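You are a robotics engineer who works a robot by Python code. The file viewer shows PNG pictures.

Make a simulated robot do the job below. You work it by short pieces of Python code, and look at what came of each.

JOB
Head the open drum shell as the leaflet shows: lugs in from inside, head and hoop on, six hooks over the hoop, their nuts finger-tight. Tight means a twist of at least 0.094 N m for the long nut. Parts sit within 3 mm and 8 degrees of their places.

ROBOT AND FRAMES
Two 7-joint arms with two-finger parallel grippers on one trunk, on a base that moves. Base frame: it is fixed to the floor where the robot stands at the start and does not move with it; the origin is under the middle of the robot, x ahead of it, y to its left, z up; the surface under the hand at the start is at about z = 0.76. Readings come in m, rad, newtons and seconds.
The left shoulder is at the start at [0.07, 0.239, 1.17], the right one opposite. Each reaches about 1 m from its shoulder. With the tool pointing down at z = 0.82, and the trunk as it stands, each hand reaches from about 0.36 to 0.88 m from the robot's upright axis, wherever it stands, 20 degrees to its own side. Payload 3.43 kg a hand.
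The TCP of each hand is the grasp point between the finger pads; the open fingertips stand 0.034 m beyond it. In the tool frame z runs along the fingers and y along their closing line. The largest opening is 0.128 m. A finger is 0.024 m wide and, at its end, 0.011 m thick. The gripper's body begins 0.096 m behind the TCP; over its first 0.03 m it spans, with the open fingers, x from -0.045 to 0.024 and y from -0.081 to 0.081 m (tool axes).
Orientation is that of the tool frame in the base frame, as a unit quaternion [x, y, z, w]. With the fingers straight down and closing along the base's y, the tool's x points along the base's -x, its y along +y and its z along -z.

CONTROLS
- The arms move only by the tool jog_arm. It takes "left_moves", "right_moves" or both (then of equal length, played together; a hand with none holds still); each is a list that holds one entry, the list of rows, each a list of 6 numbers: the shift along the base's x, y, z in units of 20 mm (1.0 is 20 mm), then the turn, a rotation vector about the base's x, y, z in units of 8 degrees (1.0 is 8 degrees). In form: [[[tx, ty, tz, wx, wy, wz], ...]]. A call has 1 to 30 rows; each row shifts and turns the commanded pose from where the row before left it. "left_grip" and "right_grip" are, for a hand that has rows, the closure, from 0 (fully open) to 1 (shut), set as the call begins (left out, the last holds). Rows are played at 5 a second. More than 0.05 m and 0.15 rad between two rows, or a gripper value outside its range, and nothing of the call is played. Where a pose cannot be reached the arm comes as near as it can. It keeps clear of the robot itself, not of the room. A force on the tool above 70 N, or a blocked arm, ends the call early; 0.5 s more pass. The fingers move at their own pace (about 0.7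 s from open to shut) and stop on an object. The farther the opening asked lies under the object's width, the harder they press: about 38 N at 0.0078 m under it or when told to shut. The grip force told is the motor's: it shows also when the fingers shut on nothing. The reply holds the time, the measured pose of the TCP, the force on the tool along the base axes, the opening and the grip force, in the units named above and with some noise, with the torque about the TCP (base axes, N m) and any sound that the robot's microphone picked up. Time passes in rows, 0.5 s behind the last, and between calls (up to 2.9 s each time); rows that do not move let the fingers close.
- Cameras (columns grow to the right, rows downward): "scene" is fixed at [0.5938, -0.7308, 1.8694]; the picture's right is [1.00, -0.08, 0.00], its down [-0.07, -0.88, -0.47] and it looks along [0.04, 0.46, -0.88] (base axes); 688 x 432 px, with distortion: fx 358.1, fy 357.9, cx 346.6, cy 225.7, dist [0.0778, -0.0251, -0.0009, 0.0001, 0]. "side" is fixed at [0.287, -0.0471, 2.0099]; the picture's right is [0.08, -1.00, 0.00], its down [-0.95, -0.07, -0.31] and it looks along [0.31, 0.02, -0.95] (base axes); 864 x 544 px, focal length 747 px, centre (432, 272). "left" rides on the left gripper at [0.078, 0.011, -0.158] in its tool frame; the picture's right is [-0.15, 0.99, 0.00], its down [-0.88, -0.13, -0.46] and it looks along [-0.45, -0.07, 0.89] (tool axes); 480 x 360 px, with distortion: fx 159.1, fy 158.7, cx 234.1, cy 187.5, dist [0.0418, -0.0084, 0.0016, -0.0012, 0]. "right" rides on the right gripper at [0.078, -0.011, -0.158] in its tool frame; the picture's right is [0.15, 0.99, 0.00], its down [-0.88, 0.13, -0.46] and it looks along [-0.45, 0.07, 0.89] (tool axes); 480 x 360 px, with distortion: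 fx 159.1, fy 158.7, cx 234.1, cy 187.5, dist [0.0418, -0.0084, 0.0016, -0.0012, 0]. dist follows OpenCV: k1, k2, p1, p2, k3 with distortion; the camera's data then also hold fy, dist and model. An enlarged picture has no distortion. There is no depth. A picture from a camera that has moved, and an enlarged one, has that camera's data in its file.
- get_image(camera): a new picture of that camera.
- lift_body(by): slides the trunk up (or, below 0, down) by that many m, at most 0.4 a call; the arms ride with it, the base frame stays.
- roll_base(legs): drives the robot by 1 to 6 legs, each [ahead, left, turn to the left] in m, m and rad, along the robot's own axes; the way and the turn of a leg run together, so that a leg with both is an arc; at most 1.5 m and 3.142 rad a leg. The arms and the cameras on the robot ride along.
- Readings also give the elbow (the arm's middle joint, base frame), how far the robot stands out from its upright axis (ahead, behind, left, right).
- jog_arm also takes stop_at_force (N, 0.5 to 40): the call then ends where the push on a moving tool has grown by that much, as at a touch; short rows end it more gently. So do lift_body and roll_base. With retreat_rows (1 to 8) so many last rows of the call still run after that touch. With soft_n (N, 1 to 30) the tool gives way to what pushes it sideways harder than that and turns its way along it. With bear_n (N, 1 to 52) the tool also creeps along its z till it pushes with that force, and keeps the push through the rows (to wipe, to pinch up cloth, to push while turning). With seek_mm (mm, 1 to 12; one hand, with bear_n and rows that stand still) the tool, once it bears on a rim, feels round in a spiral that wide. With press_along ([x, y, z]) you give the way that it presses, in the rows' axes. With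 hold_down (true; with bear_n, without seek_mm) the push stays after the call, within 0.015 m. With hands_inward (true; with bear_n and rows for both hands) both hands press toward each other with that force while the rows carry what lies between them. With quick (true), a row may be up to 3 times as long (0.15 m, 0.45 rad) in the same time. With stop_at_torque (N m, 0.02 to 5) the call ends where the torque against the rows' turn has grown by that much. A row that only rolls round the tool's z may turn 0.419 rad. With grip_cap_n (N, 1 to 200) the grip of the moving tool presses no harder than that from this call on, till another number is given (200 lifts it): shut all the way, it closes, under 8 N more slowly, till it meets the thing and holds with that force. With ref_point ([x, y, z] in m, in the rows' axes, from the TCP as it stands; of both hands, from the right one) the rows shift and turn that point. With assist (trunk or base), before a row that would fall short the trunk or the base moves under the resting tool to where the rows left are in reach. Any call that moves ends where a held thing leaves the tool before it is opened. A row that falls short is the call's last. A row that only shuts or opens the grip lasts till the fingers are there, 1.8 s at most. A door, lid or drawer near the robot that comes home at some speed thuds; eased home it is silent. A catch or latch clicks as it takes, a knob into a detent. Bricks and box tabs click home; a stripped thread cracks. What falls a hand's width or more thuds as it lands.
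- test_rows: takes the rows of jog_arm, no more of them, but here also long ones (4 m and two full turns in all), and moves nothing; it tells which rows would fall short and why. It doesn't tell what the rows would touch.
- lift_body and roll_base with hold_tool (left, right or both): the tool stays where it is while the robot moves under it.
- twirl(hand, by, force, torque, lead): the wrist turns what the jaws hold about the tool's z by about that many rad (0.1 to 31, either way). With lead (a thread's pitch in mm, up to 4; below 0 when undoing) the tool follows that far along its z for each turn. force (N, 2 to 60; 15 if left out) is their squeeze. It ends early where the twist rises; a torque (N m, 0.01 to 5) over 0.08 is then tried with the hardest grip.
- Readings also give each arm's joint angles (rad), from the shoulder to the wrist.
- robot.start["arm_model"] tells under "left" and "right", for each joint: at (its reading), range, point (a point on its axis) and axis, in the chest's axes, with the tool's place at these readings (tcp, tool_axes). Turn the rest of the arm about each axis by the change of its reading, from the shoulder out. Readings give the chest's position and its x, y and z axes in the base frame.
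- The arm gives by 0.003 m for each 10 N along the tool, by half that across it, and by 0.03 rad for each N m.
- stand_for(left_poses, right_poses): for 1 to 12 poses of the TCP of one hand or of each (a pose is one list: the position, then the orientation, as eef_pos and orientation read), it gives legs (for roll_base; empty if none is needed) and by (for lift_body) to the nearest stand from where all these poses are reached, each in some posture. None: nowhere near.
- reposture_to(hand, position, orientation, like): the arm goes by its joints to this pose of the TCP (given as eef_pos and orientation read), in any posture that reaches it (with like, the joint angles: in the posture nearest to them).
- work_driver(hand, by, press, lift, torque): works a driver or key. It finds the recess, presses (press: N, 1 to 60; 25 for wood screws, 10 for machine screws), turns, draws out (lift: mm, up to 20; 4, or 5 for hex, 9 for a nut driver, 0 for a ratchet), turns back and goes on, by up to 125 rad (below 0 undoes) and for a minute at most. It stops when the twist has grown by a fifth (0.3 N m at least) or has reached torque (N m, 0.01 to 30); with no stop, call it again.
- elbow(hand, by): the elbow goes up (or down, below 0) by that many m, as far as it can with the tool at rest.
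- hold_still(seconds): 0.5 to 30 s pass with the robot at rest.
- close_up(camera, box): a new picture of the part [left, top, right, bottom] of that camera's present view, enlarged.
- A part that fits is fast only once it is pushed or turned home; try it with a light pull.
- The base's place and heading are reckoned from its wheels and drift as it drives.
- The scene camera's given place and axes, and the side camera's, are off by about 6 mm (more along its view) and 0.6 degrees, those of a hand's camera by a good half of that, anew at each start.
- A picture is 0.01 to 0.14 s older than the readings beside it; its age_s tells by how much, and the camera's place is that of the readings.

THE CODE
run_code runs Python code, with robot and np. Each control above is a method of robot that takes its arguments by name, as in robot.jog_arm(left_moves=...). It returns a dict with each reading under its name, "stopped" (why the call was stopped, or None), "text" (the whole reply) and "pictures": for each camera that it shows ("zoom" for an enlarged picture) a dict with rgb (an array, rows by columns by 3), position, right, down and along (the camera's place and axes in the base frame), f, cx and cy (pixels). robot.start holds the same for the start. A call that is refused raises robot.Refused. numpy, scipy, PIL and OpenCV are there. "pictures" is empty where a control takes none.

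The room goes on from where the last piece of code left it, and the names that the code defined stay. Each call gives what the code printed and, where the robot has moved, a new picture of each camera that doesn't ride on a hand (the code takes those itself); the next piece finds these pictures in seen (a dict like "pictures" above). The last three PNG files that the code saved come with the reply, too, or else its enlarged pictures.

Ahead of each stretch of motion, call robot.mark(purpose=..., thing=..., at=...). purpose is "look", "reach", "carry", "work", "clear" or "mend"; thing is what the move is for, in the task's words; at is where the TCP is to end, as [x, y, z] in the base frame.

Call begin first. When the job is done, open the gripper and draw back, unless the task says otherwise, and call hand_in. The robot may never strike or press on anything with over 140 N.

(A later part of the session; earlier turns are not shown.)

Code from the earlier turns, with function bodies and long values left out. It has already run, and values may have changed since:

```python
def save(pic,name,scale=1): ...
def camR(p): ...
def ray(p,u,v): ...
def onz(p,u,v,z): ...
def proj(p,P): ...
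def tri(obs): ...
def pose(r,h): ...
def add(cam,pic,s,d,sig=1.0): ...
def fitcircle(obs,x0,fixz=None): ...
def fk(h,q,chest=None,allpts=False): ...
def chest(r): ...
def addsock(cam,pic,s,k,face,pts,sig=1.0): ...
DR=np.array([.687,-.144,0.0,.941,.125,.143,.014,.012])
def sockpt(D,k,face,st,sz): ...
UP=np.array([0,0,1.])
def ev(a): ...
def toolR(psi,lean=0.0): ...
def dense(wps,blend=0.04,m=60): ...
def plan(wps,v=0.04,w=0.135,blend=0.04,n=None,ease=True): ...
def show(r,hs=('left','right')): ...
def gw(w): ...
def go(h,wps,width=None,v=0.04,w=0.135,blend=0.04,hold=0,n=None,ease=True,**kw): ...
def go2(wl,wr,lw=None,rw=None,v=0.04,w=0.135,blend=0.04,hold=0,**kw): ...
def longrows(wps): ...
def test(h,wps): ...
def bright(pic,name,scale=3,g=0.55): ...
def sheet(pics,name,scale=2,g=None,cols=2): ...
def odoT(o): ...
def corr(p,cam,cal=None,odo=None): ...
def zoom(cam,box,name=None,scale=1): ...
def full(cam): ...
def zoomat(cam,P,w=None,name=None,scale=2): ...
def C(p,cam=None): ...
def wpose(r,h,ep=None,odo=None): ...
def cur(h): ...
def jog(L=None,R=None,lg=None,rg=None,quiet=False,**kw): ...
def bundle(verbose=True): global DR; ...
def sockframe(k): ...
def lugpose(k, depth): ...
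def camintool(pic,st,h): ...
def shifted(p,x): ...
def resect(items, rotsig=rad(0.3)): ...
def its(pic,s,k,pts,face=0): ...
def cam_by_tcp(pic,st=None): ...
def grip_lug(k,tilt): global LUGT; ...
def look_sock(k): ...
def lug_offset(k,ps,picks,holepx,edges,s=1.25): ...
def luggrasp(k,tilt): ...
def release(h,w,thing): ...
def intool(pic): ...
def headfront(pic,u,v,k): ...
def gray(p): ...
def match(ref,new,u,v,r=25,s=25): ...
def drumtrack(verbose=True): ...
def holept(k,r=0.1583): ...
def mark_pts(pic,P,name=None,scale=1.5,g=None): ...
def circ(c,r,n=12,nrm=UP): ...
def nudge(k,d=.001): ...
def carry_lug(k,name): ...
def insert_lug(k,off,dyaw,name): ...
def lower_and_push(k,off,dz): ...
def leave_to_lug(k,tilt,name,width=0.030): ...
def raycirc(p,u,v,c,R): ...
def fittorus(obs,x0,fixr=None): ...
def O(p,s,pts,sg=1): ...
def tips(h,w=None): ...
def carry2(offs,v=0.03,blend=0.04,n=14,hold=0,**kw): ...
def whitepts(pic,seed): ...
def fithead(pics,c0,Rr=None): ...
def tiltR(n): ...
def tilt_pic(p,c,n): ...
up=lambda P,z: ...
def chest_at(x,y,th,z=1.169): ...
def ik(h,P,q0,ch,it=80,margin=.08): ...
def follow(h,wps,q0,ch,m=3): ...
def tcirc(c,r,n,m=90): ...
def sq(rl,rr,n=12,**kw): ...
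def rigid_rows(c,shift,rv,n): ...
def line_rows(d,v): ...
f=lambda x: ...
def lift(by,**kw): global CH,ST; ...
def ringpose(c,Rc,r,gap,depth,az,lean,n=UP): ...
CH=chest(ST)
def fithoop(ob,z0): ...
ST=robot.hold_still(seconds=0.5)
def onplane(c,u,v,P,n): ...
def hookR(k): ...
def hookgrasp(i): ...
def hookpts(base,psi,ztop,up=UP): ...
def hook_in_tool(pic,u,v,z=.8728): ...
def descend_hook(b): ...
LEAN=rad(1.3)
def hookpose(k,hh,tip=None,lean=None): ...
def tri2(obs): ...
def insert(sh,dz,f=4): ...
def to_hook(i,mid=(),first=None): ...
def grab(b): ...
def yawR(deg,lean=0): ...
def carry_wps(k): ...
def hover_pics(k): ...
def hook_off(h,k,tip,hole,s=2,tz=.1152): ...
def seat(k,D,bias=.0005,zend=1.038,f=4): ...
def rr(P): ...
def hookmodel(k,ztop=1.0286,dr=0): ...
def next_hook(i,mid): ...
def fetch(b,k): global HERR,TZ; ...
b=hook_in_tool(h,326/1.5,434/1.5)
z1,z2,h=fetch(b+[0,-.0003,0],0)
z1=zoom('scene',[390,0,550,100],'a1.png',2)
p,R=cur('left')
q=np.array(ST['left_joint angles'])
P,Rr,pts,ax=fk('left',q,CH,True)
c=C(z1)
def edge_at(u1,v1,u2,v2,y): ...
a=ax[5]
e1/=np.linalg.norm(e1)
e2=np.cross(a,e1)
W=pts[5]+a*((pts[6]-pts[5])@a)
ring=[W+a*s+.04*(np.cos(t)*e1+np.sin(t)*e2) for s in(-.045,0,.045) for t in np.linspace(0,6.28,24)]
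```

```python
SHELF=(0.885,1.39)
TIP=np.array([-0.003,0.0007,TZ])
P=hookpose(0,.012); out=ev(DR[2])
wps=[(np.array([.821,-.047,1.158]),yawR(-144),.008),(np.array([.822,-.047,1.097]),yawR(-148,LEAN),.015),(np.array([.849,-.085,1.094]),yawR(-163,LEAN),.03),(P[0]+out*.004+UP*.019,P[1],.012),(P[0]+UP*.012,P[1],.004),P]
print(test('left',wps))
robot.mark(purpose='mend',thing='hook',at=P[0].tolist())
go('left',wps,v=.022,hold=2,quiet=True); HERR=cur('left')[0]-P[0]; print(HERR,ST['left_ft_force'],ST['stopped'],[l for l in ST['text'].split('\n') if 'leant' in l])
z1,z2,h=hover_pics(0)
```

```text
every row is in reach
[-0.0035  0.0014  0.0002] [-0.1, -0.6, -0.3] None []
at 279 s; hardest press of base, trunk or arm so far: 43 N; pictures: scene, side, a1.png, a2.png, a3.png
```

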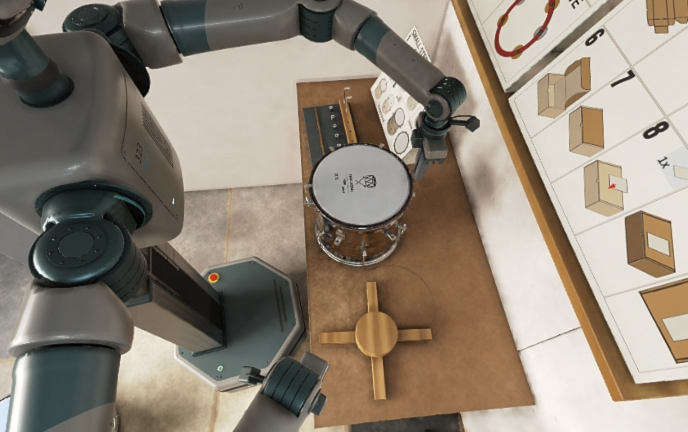

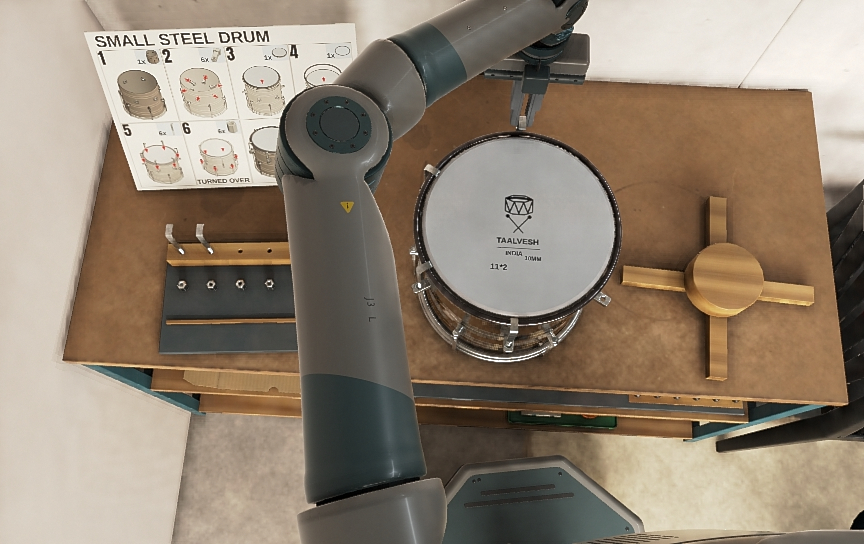

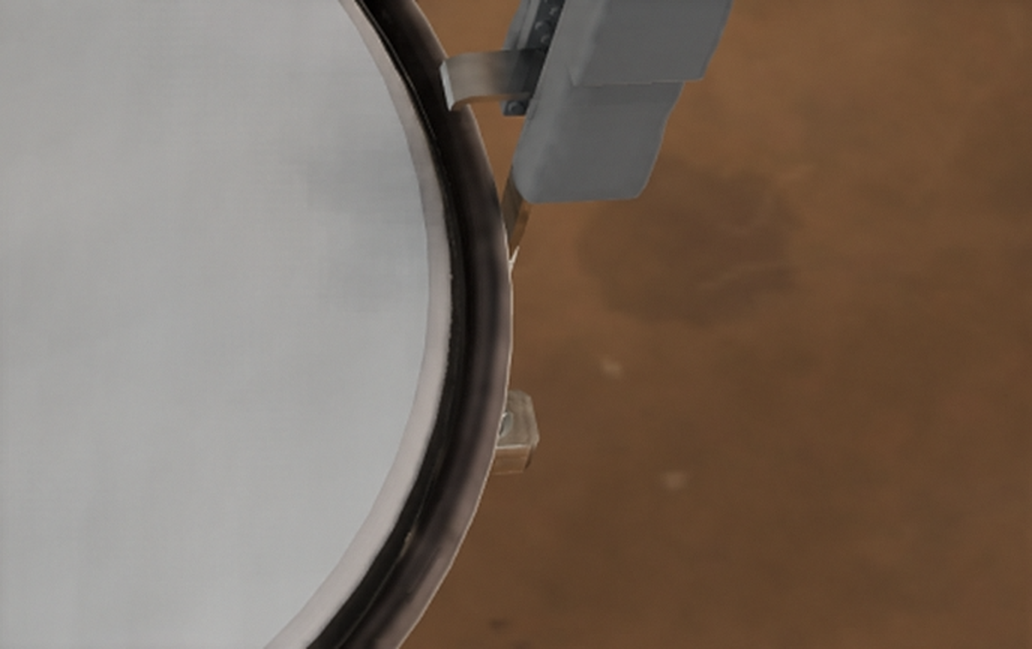

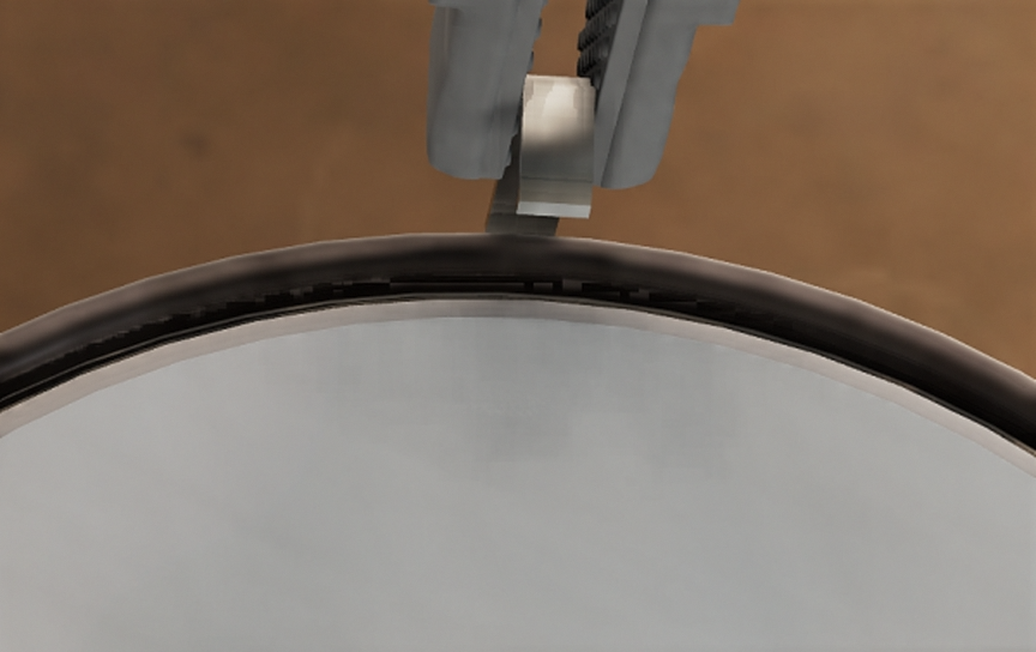

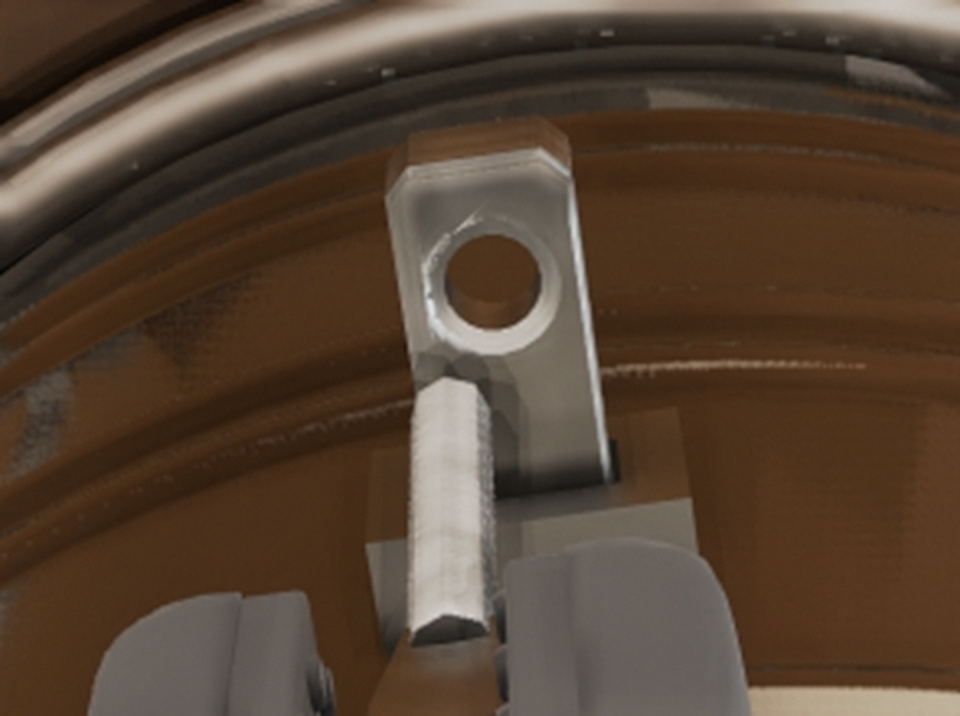

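```python
D=hook_off(h,0,(451,415),(492,284),tz=TZ)
p=cur('left')[0]; sh=D*[1,1,0]-UP*.005
robot.mark(purpose='carry',thing='hook',at=(p+sh).tolist())
jog(L=[np.r_[sh*.6/.02,0,0,0],np.r_[sh*.4/.02,0,0,0],np.zeros(6)],quiet=True); print(cur('left')[0]-p)
h=zoom('left',[215,140,255,170],'a3.png',2)
```

```text
tip tool [-0.0032  0.001   0.1152] hole world [ 0.8457 -0.1451  0.9457] [ 0.8443 -0.1427  0.9459] D [ 0.0057 -0.004  -0.0124] out 0.005699722640652866 tan -0.004006854776032433 lean [-1.603  -0.2355]
[ 0.0059 -0.0022 -0.0036]
at 280 s; hardest press of base, trunk or arm so far: 43 N; pictures: scene, side, a3.png
```

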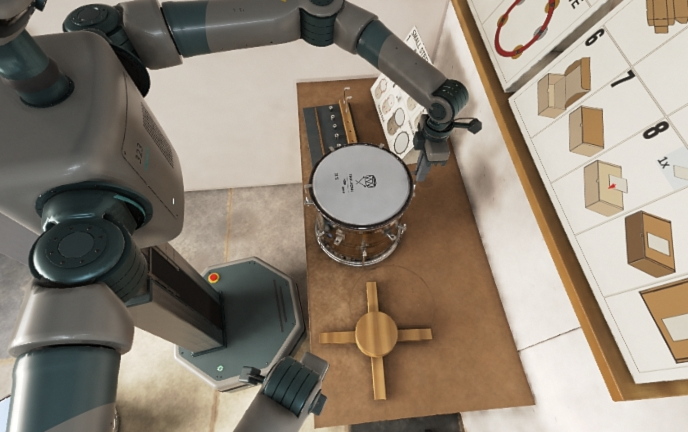

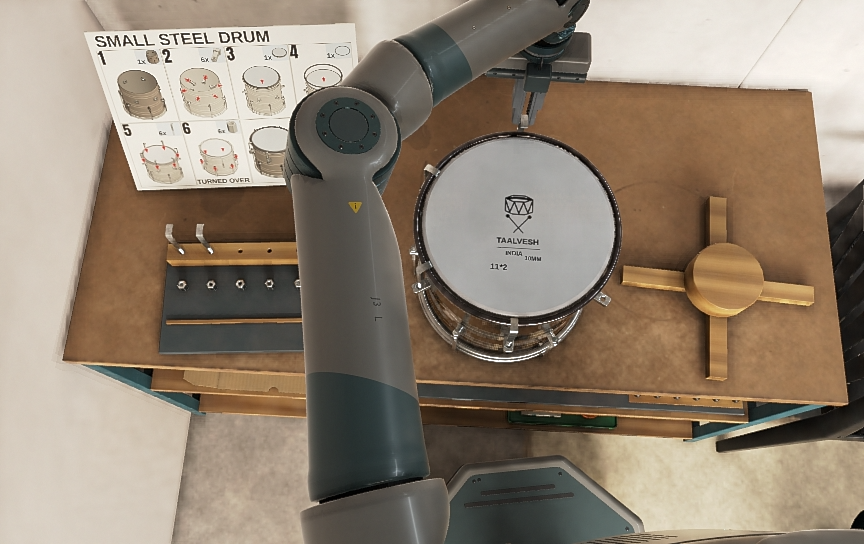

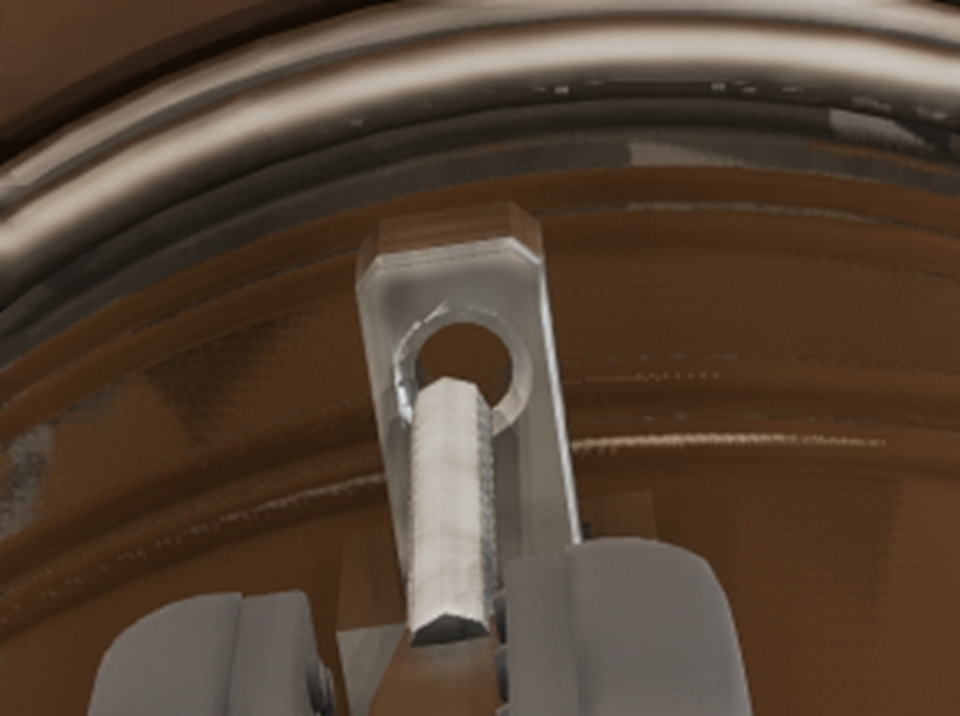

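```python
D=hook_off(h,0,(451,415),(463,373),tz=TZ)
z1,z2,h=seat(0,D*[1,.4,1],bias=.0003)
```

```text
tip tool [-0.0032  0.001   0.1152] hole world [ 0.8459 -0.1443  0.9457] [ 0.8443 -0.1427  0.9459] D [ 0.0003 -0.001  -0.0088] out 0.00027867035383152773 tan -0.0009832123196136576 lean [-1.7175 -0.236 ]
moved [ 0.0017 -0.0022 -0.0304] z 1.0392 stopped in row 9 (left hand): the force on the tool changed by as much as was asked; the commanded pose now lies on the row's line, as far along as the tool got [-2.1, -0.7, 0.3]
at 282 s; hardest press of base, trunk or arm so far: 43 N; pictures: scene, side, a1.png, a2.png, a3.png
```

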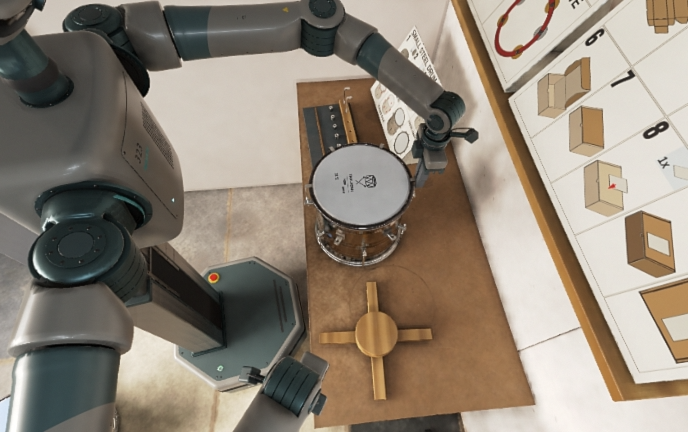

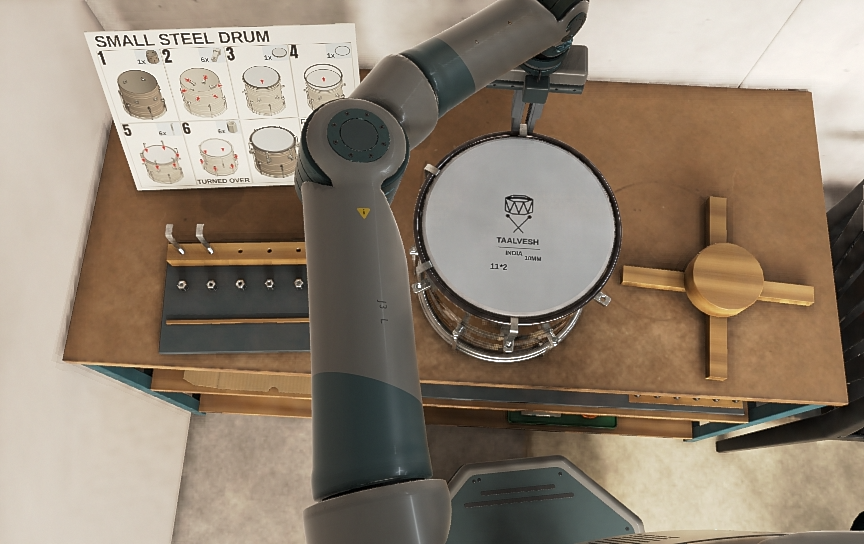

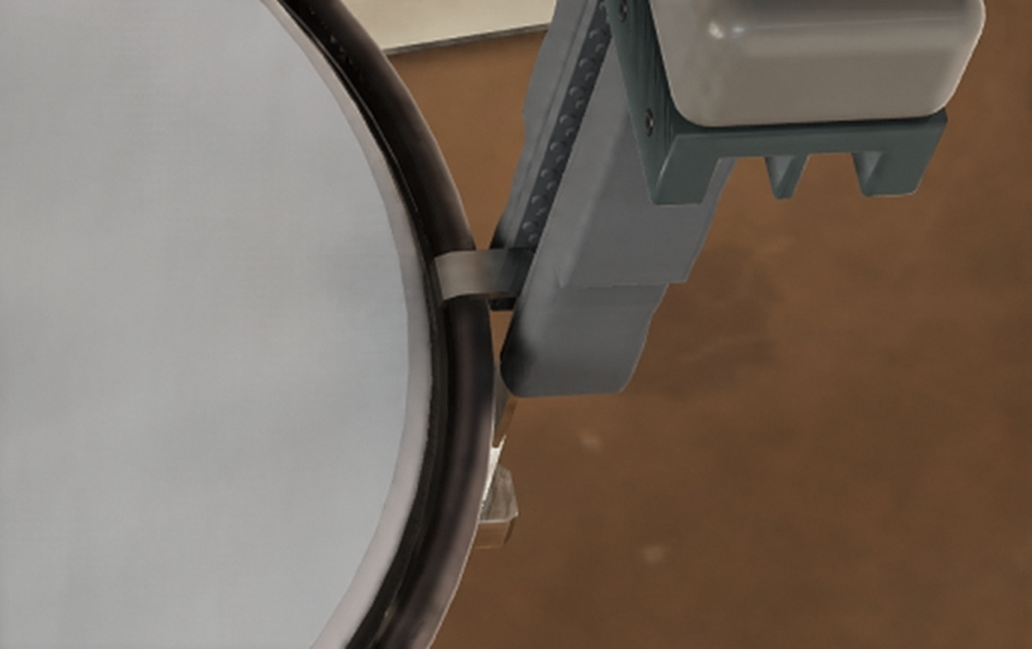

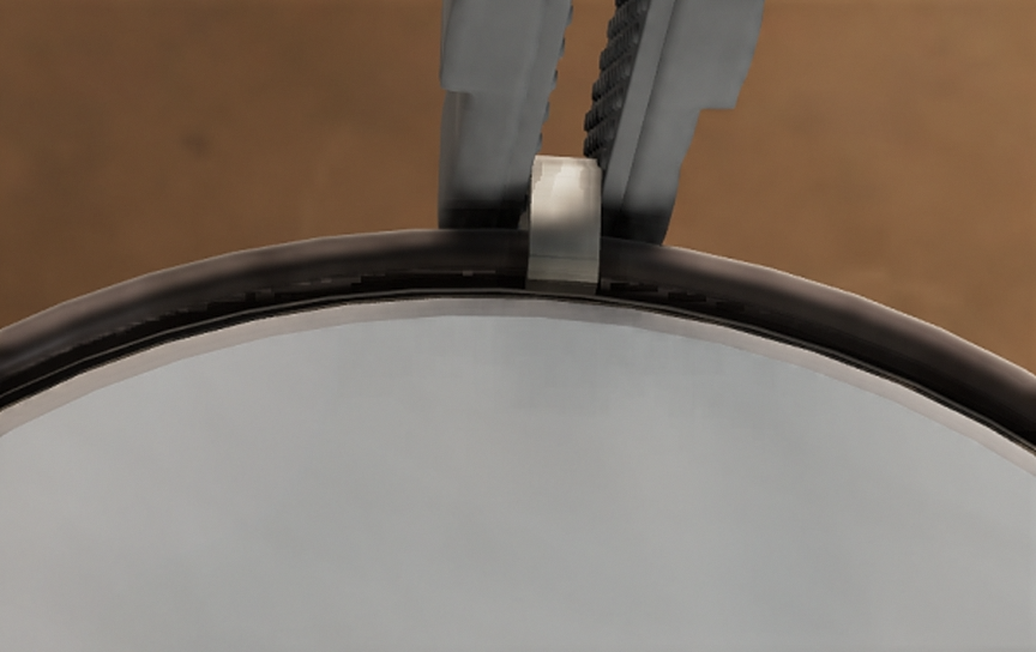

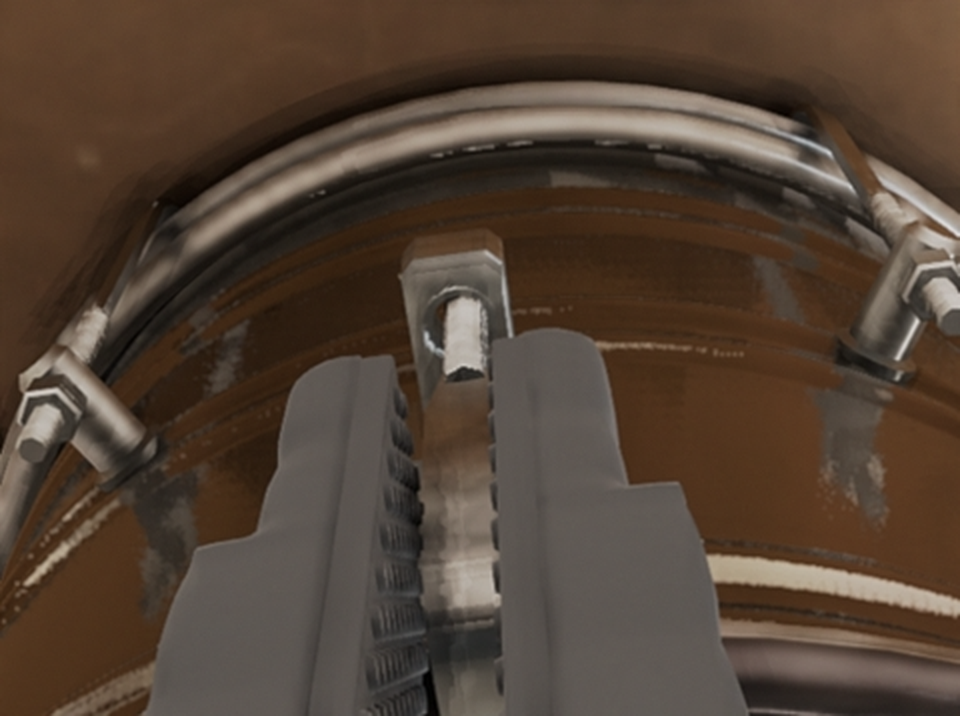

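```python
GOFF=np.array([-.0005,-.0003,0])
h=next_hook(1,[(np.array([.795,-.02,1.085]),yawR(-120),.06),(np.array([.715,.17,1.075]),yawR(-50),.06)])
print([l for l in ST['text'].split('\n') if 'leant' in l])
z2=zoomat('side',[DR[0],DR[1],1.0],w=420,name='a2.png',scale=1.5)
```

```text
every row is in reach
[ 0.0008 -0.0003  0.0018] [-0.5, -1.3, 0.8] None
[]
at 290 s; hardest press of base, trunk or arm so far: 43 N; pictures: scene, side, a3.png, a2.png
```

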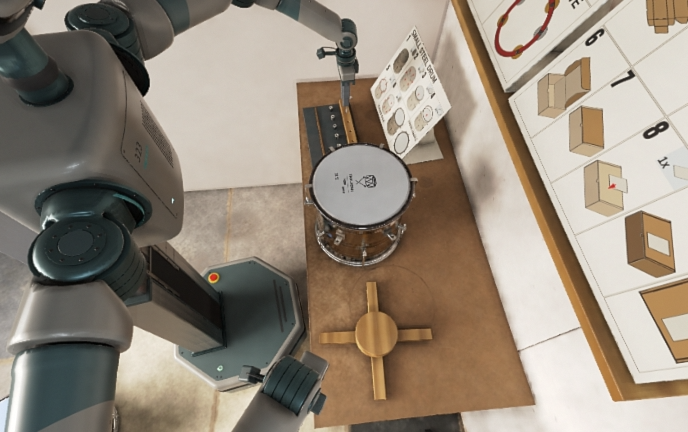

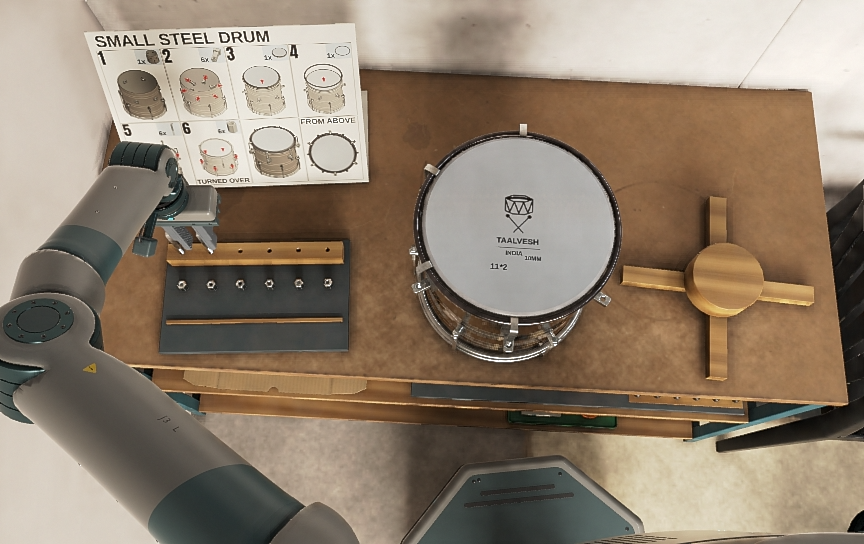

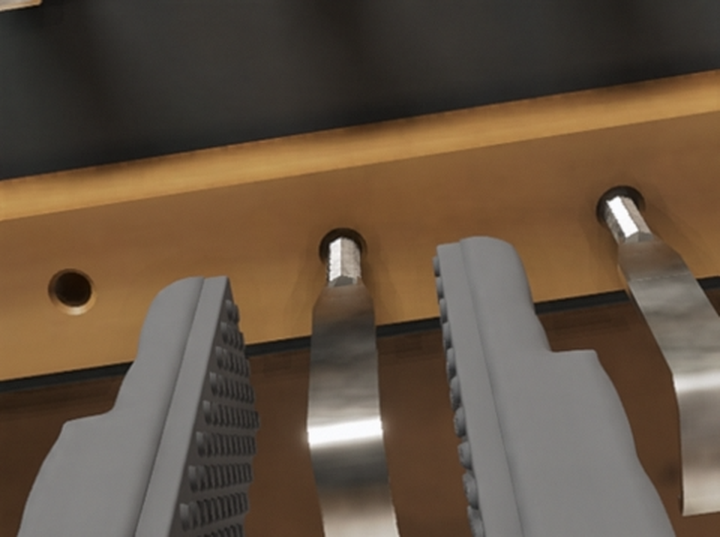

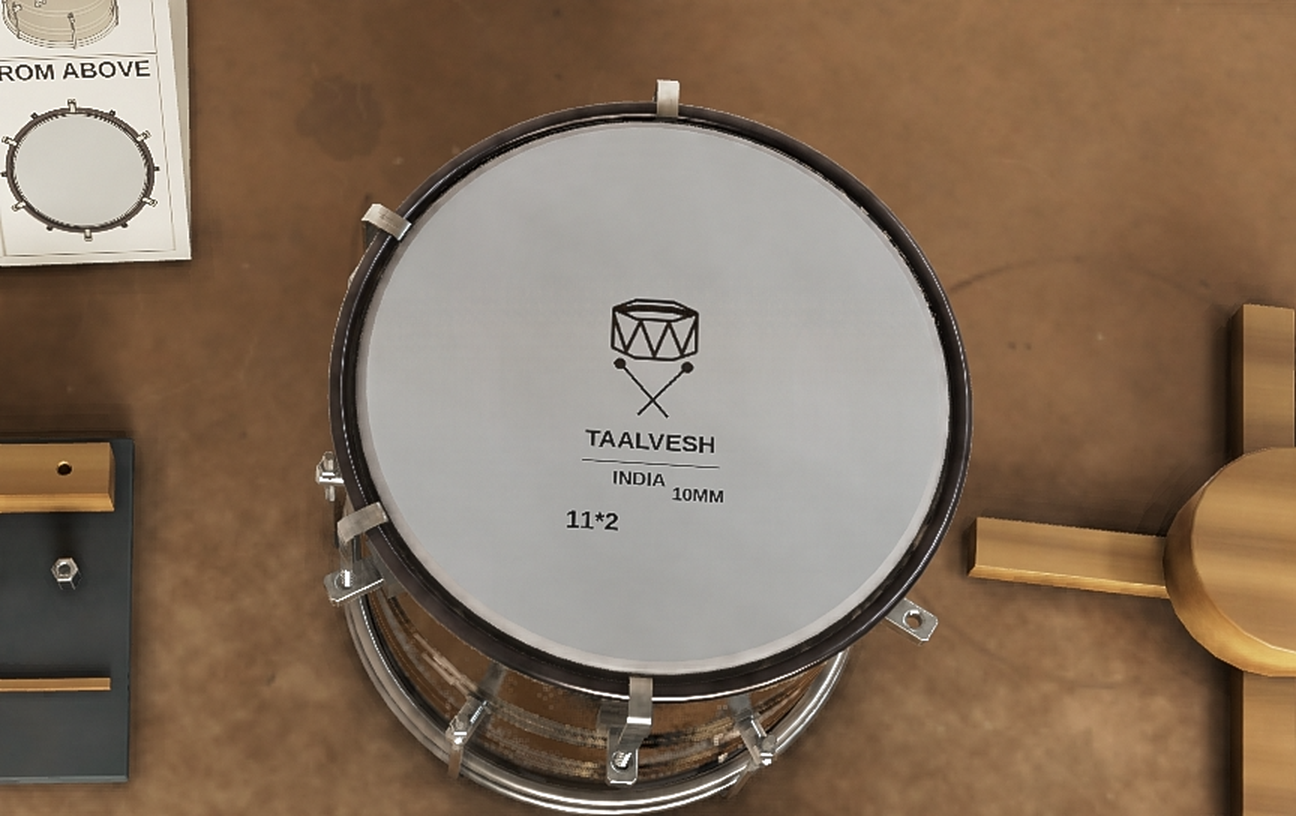

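```python
b=hook_in_tool(h,345/1.5,432/1.5); print(b)
for k in(5,4):
    wps=carry_wps(k); print(test('left',wps))
    w,out=follow('left',wps,ST['left_joint angles'],CH,m=6); print(w)
    for q,e,el in out: print(q.round(2),el.round(3))
```

```text
[-0.0074 -0.0005  0.018 ]
every row is in reach
0.0065409705125284556
[ 1.44  0.96 -1.96  1.2   1.68 -1.09  0.15] [0.382 0.339 1.341]
[ 1.84  0.9  -1.9   1.79  1.71 -1.42  1.12] [0.401 0.325 1.454]
[ 1.85  0.35 -1.88  1.68  1.81 -1.34  2.58] [0.551 0.148 1.491]
[ 2.08 -0.25 -2.39  1.25  2.5  -1.03  2.92] [ 0.561 -0.099  1.568]
[ 2.03 -0.28 -2.47  1.29  2.5  -0.92  2.92] [ 0.57  -0.105  1.545]
[ 2.01 -0.27 -2.49  1.3   2.49 -0.89  2.92] [ 0.574 -0.103  1.537]
[ 1.94 -0.27 -2.49  1.27  2.45 -0.88  2.92] [ 0.582 -0.1    1.512]
every row is in reach
0.00011563596109610887
[ 1.44  0.96 -1.96  1.2   1.68 -1.09  0.15] [0.382 0.339 1.341]
[ 1.85  0.95 -1.9   1.95  1.69 -1.42  1.06] [0.383 0.335 1.454]
[ 1.87  0.39 -1.82  2.11  1.75 -1.32  2.28] [0.54  0.163 1.5  ]
[ 1.86  0.04 -1.8   1.92  1.77 -1.29  2.7 ] [0.587 0.021 1.502]
[ 1.78  0.04 -1.88  1.92  1.66 -1.24  2.71] [0.595 0.022 1.467]
[ 1.76  0.04 -1.91  1.91  1.63 -1.22  2.71] [0.596 0.025 1.456]
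[ 1.71  0.03 -1.94  1.9   1.58 -1.2   2.72] [0.599 0.021 1.438]
at 290 s; hardest press of base, trunk or arm so far: 43 N; pictures: scene, side
```

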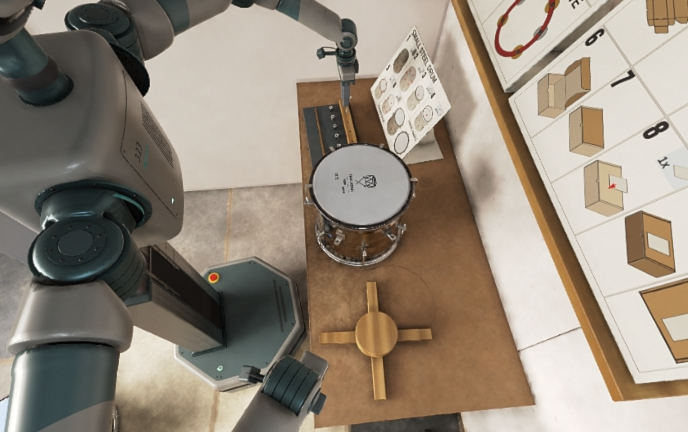

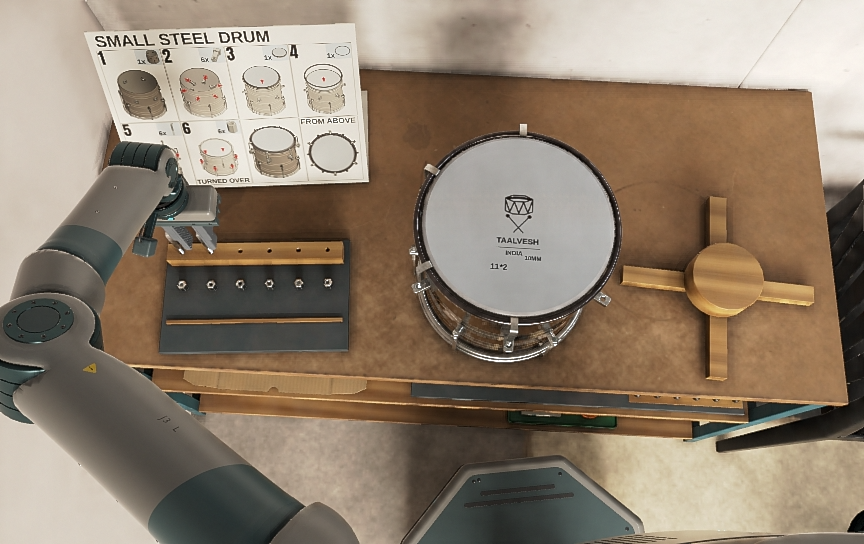

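```python
TIP=np.array([-0.0035,0.0007,0.1165])
z1,z2,h=fetch(b,5); print(TZ,[l for l in ST['text'].split('\n') if 'leant' in l or 'short' in l], ST['left_joint angles'])
```

```text
shift [0.0004 0.     0.    ] [-0.0005 -0.0007 -0.0004] z 0.8904 0.0092 [-0.5, 0.2, 0.4]
every row is in reach
[ 0.0009  0.0007 -0.0024] [0.4, 0.4, 0.5] [0.5878, -0.089, 1.5089] None
0.11769999999999992 [] [1.929, -0.237, -2.426, 1.309, 2.323, -0.89, 3.023]
at 297 s; hardest press of base, trunk or arm so far: 43 N; pictures: scene, side, a1.png, a2.png, a3.png
```

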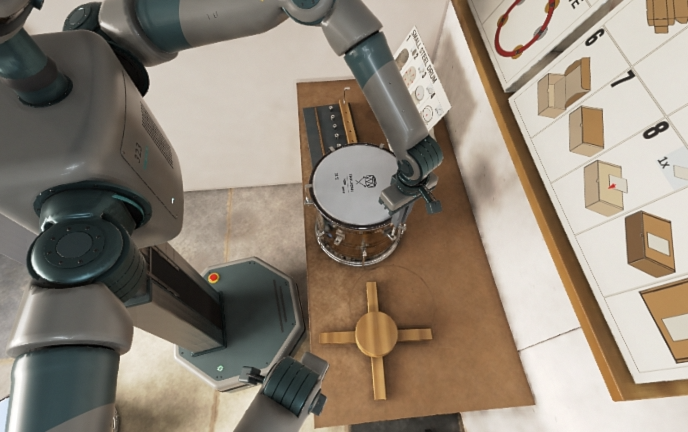

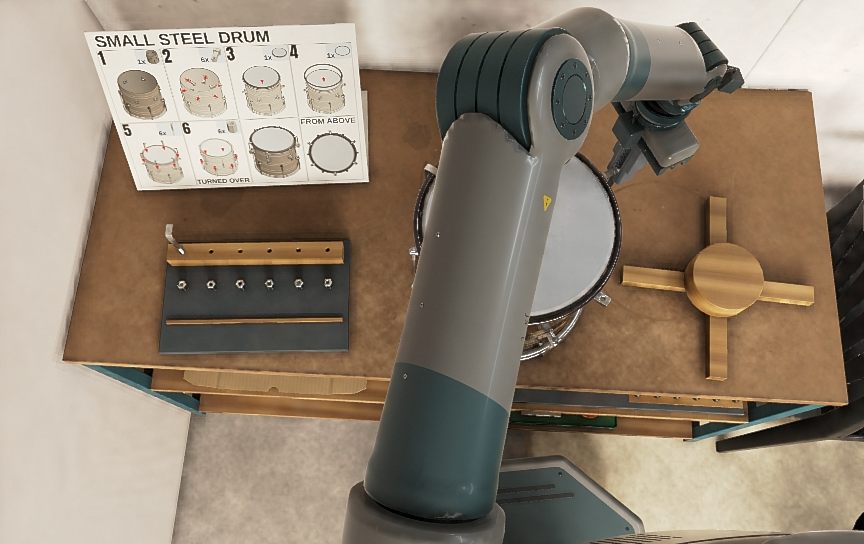

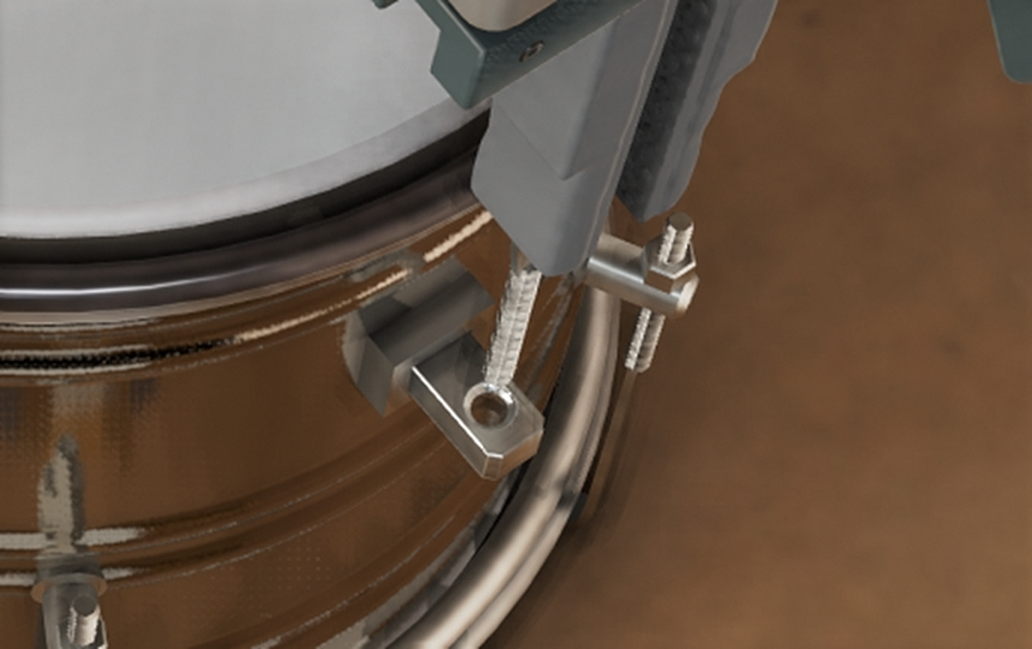

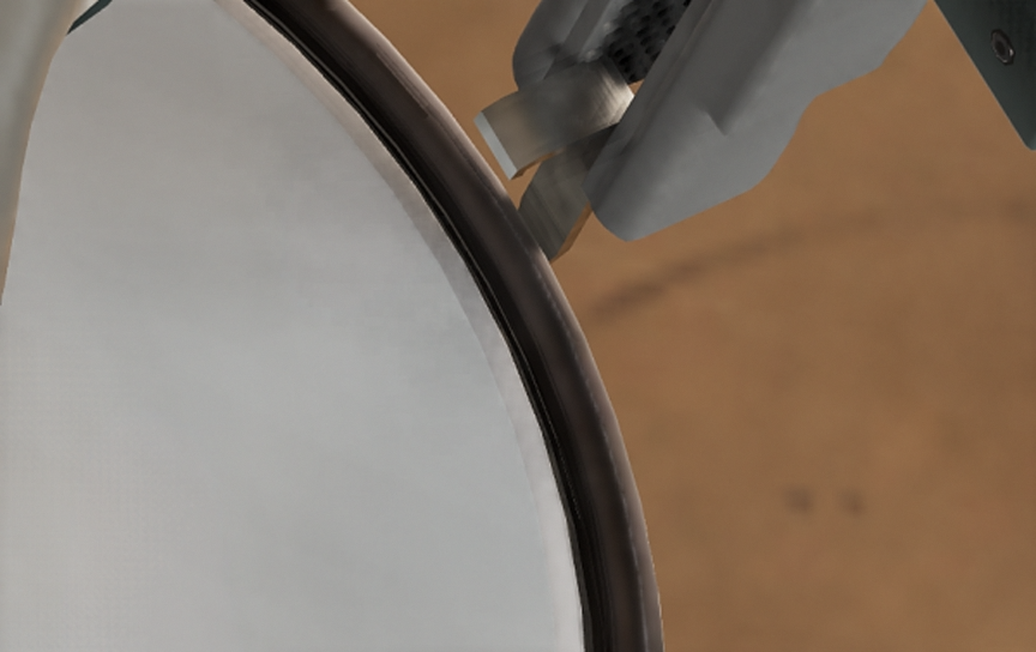

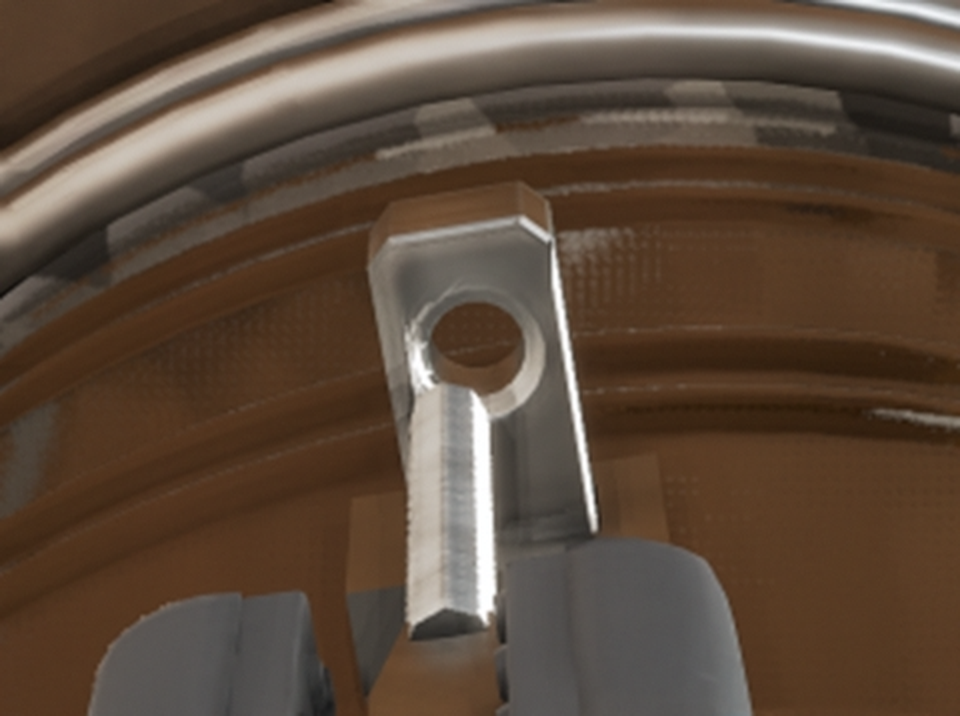

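```python
D=hook_off(h,5,(450,418),(477,352),tz=TZ)
H=onz(C(z1),490/1.5,405/1.5,.9457); print('scene hole',H,rr(H))
for dz in(.006,.008,.010,.012): print(dz,H-onz(C(z1),498/1.5,377/1.5,.9457+dz))
```

```text
tip tool [-0.0041  0.0008  0.1177] hole world [ 0.7657 -0.2815  0.9457] [ 0.7661 -0.2803  0.9459] D [-0.001  -0.003  -0.0087] out 0.002056591271771263 tan -0.002413466695650209 lean [-1.5496 -0.1671]
scene hole [ 0.7653 -0.2793  0.9457] (np.float64(0.15701171554153157), np.float64(299.92305702259307))
0.006 [-0.0013 -0.0029 -0.006 ]
0.008 [-0.0009 -0.0019 -0.008 ]
0.01 [-0.0005 -0.0009 -0.01  ]
0.012 [-0.0001  0.     -0.012 ]
at 297 s; hardest press of base, trunk or arm so far: 43 N; pictures: none, as the robot has not moved
```

```python
def insert(sh,dz,f=4):
    fr=[(.7,.06),(.3,.1),(0,.14),(0,.15),(0,.15),(0,.15),(0,.13),(0,.07),(0,.05)]
    rows=np.array([np.r_[(np.array([sh[0],sh[1],0])*a-UP*dz*b)/.02,0,0,0] for a,b in fr])
    p=cur('left')[0]
    jog(L=rows,stop_at_force=f,quiet=True); print('moved',cur('left')[0]-p,'z',cur('left')[0][2],ST['stopped'],ST['left_ft_force'])
z1,z2,h=seat(5,np.array([-.0009,-.0024,0]),bias=.0005,zend=1.040)
```

```text
moved [-0.0015 -0.0019 -0.0289] z 1.043 None [0.0, 0.5, 2.4]
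at 299 s; hardest press of base, trunk or arm so far: 43 N; pictures: scene, side, a1.png, a2.png, a3.png
```

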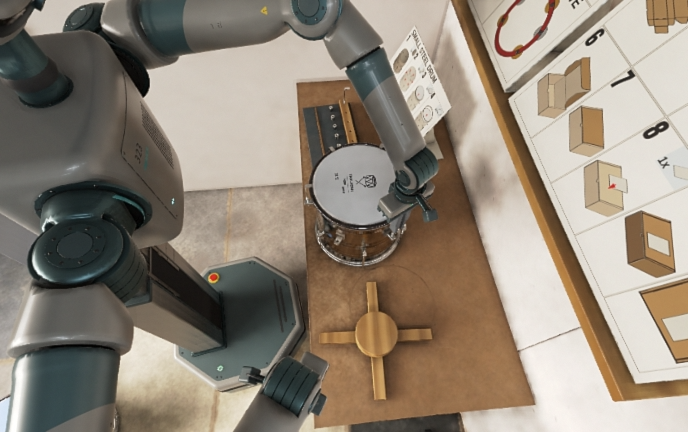

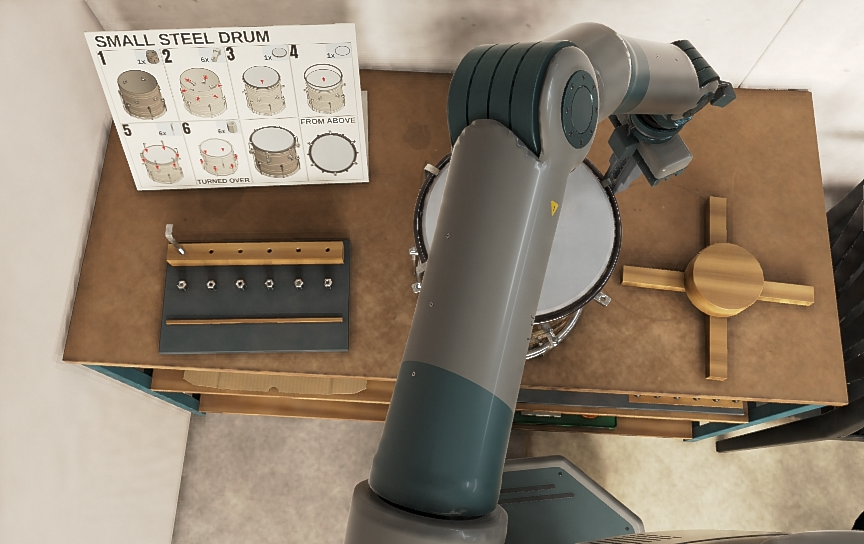

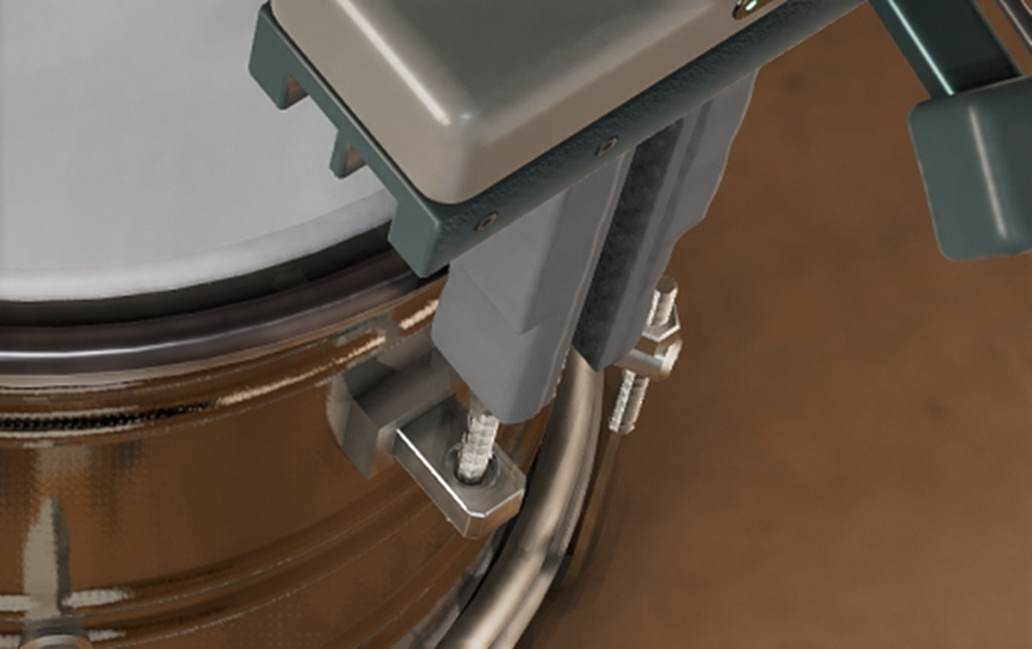

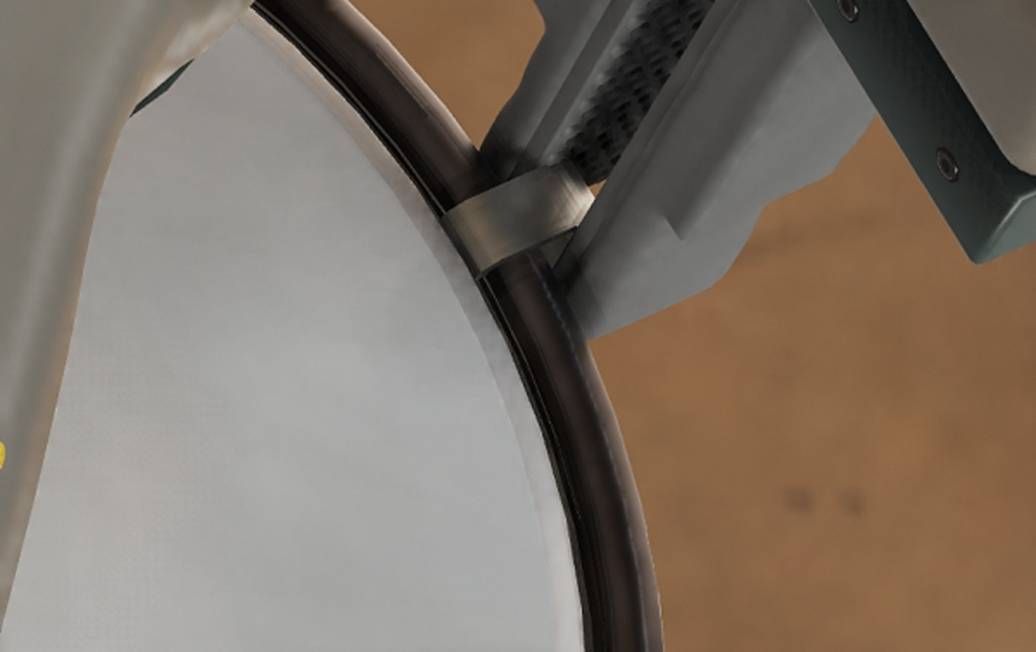

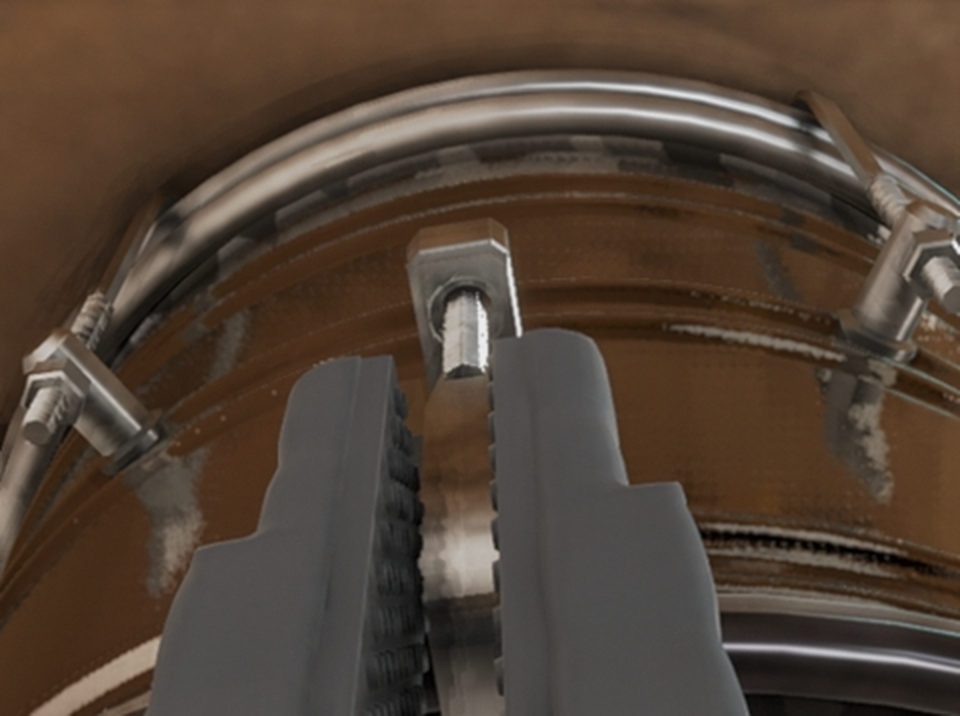

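```python
print(rr(onz(C(z1),473/1.5,464/1.5,.9457)), rr(onz(C(z1),468/1.5,515/1.5,.9457)), rr(onz(C(z1),522/1.5,492/1.5,.9457)))
za=zoomat('scene',holept(5),w=30,name='a1.png',scale=1.5); zb=zoomat('scene',holept(4),w=30,name='a2.png',scale=1.5)
def lugpts(k):
    out=ev(DR[2]+k*np.pi/3); t=np.cross(UP,out); H=holept(k); H[2]=.9457
    return np.array([H+out*a+t*b for a,b in((0,0),(.0097,.005),(.0097,-.005),(.0077,.007),(.0077,-.007),(-.016,.007),(-.016,-.007))])
mark_pts(za,lugpts(5),'a1.png',1.5); mark_pts(zb,lugpts(4),'a2.png',1.5)
```

```text
(np.float64(0.15618534192163389), np.float64(300.0258683580174)) (np.float64(0.16447016787690671), np.float64(297.3586688733358)) (np.float64(0.166408728414592), np.float64(301.41062831833204))
at 299 s; hardest press of base, trunk or arm so far: 43 N; pictures: a1.png, a2.png
```

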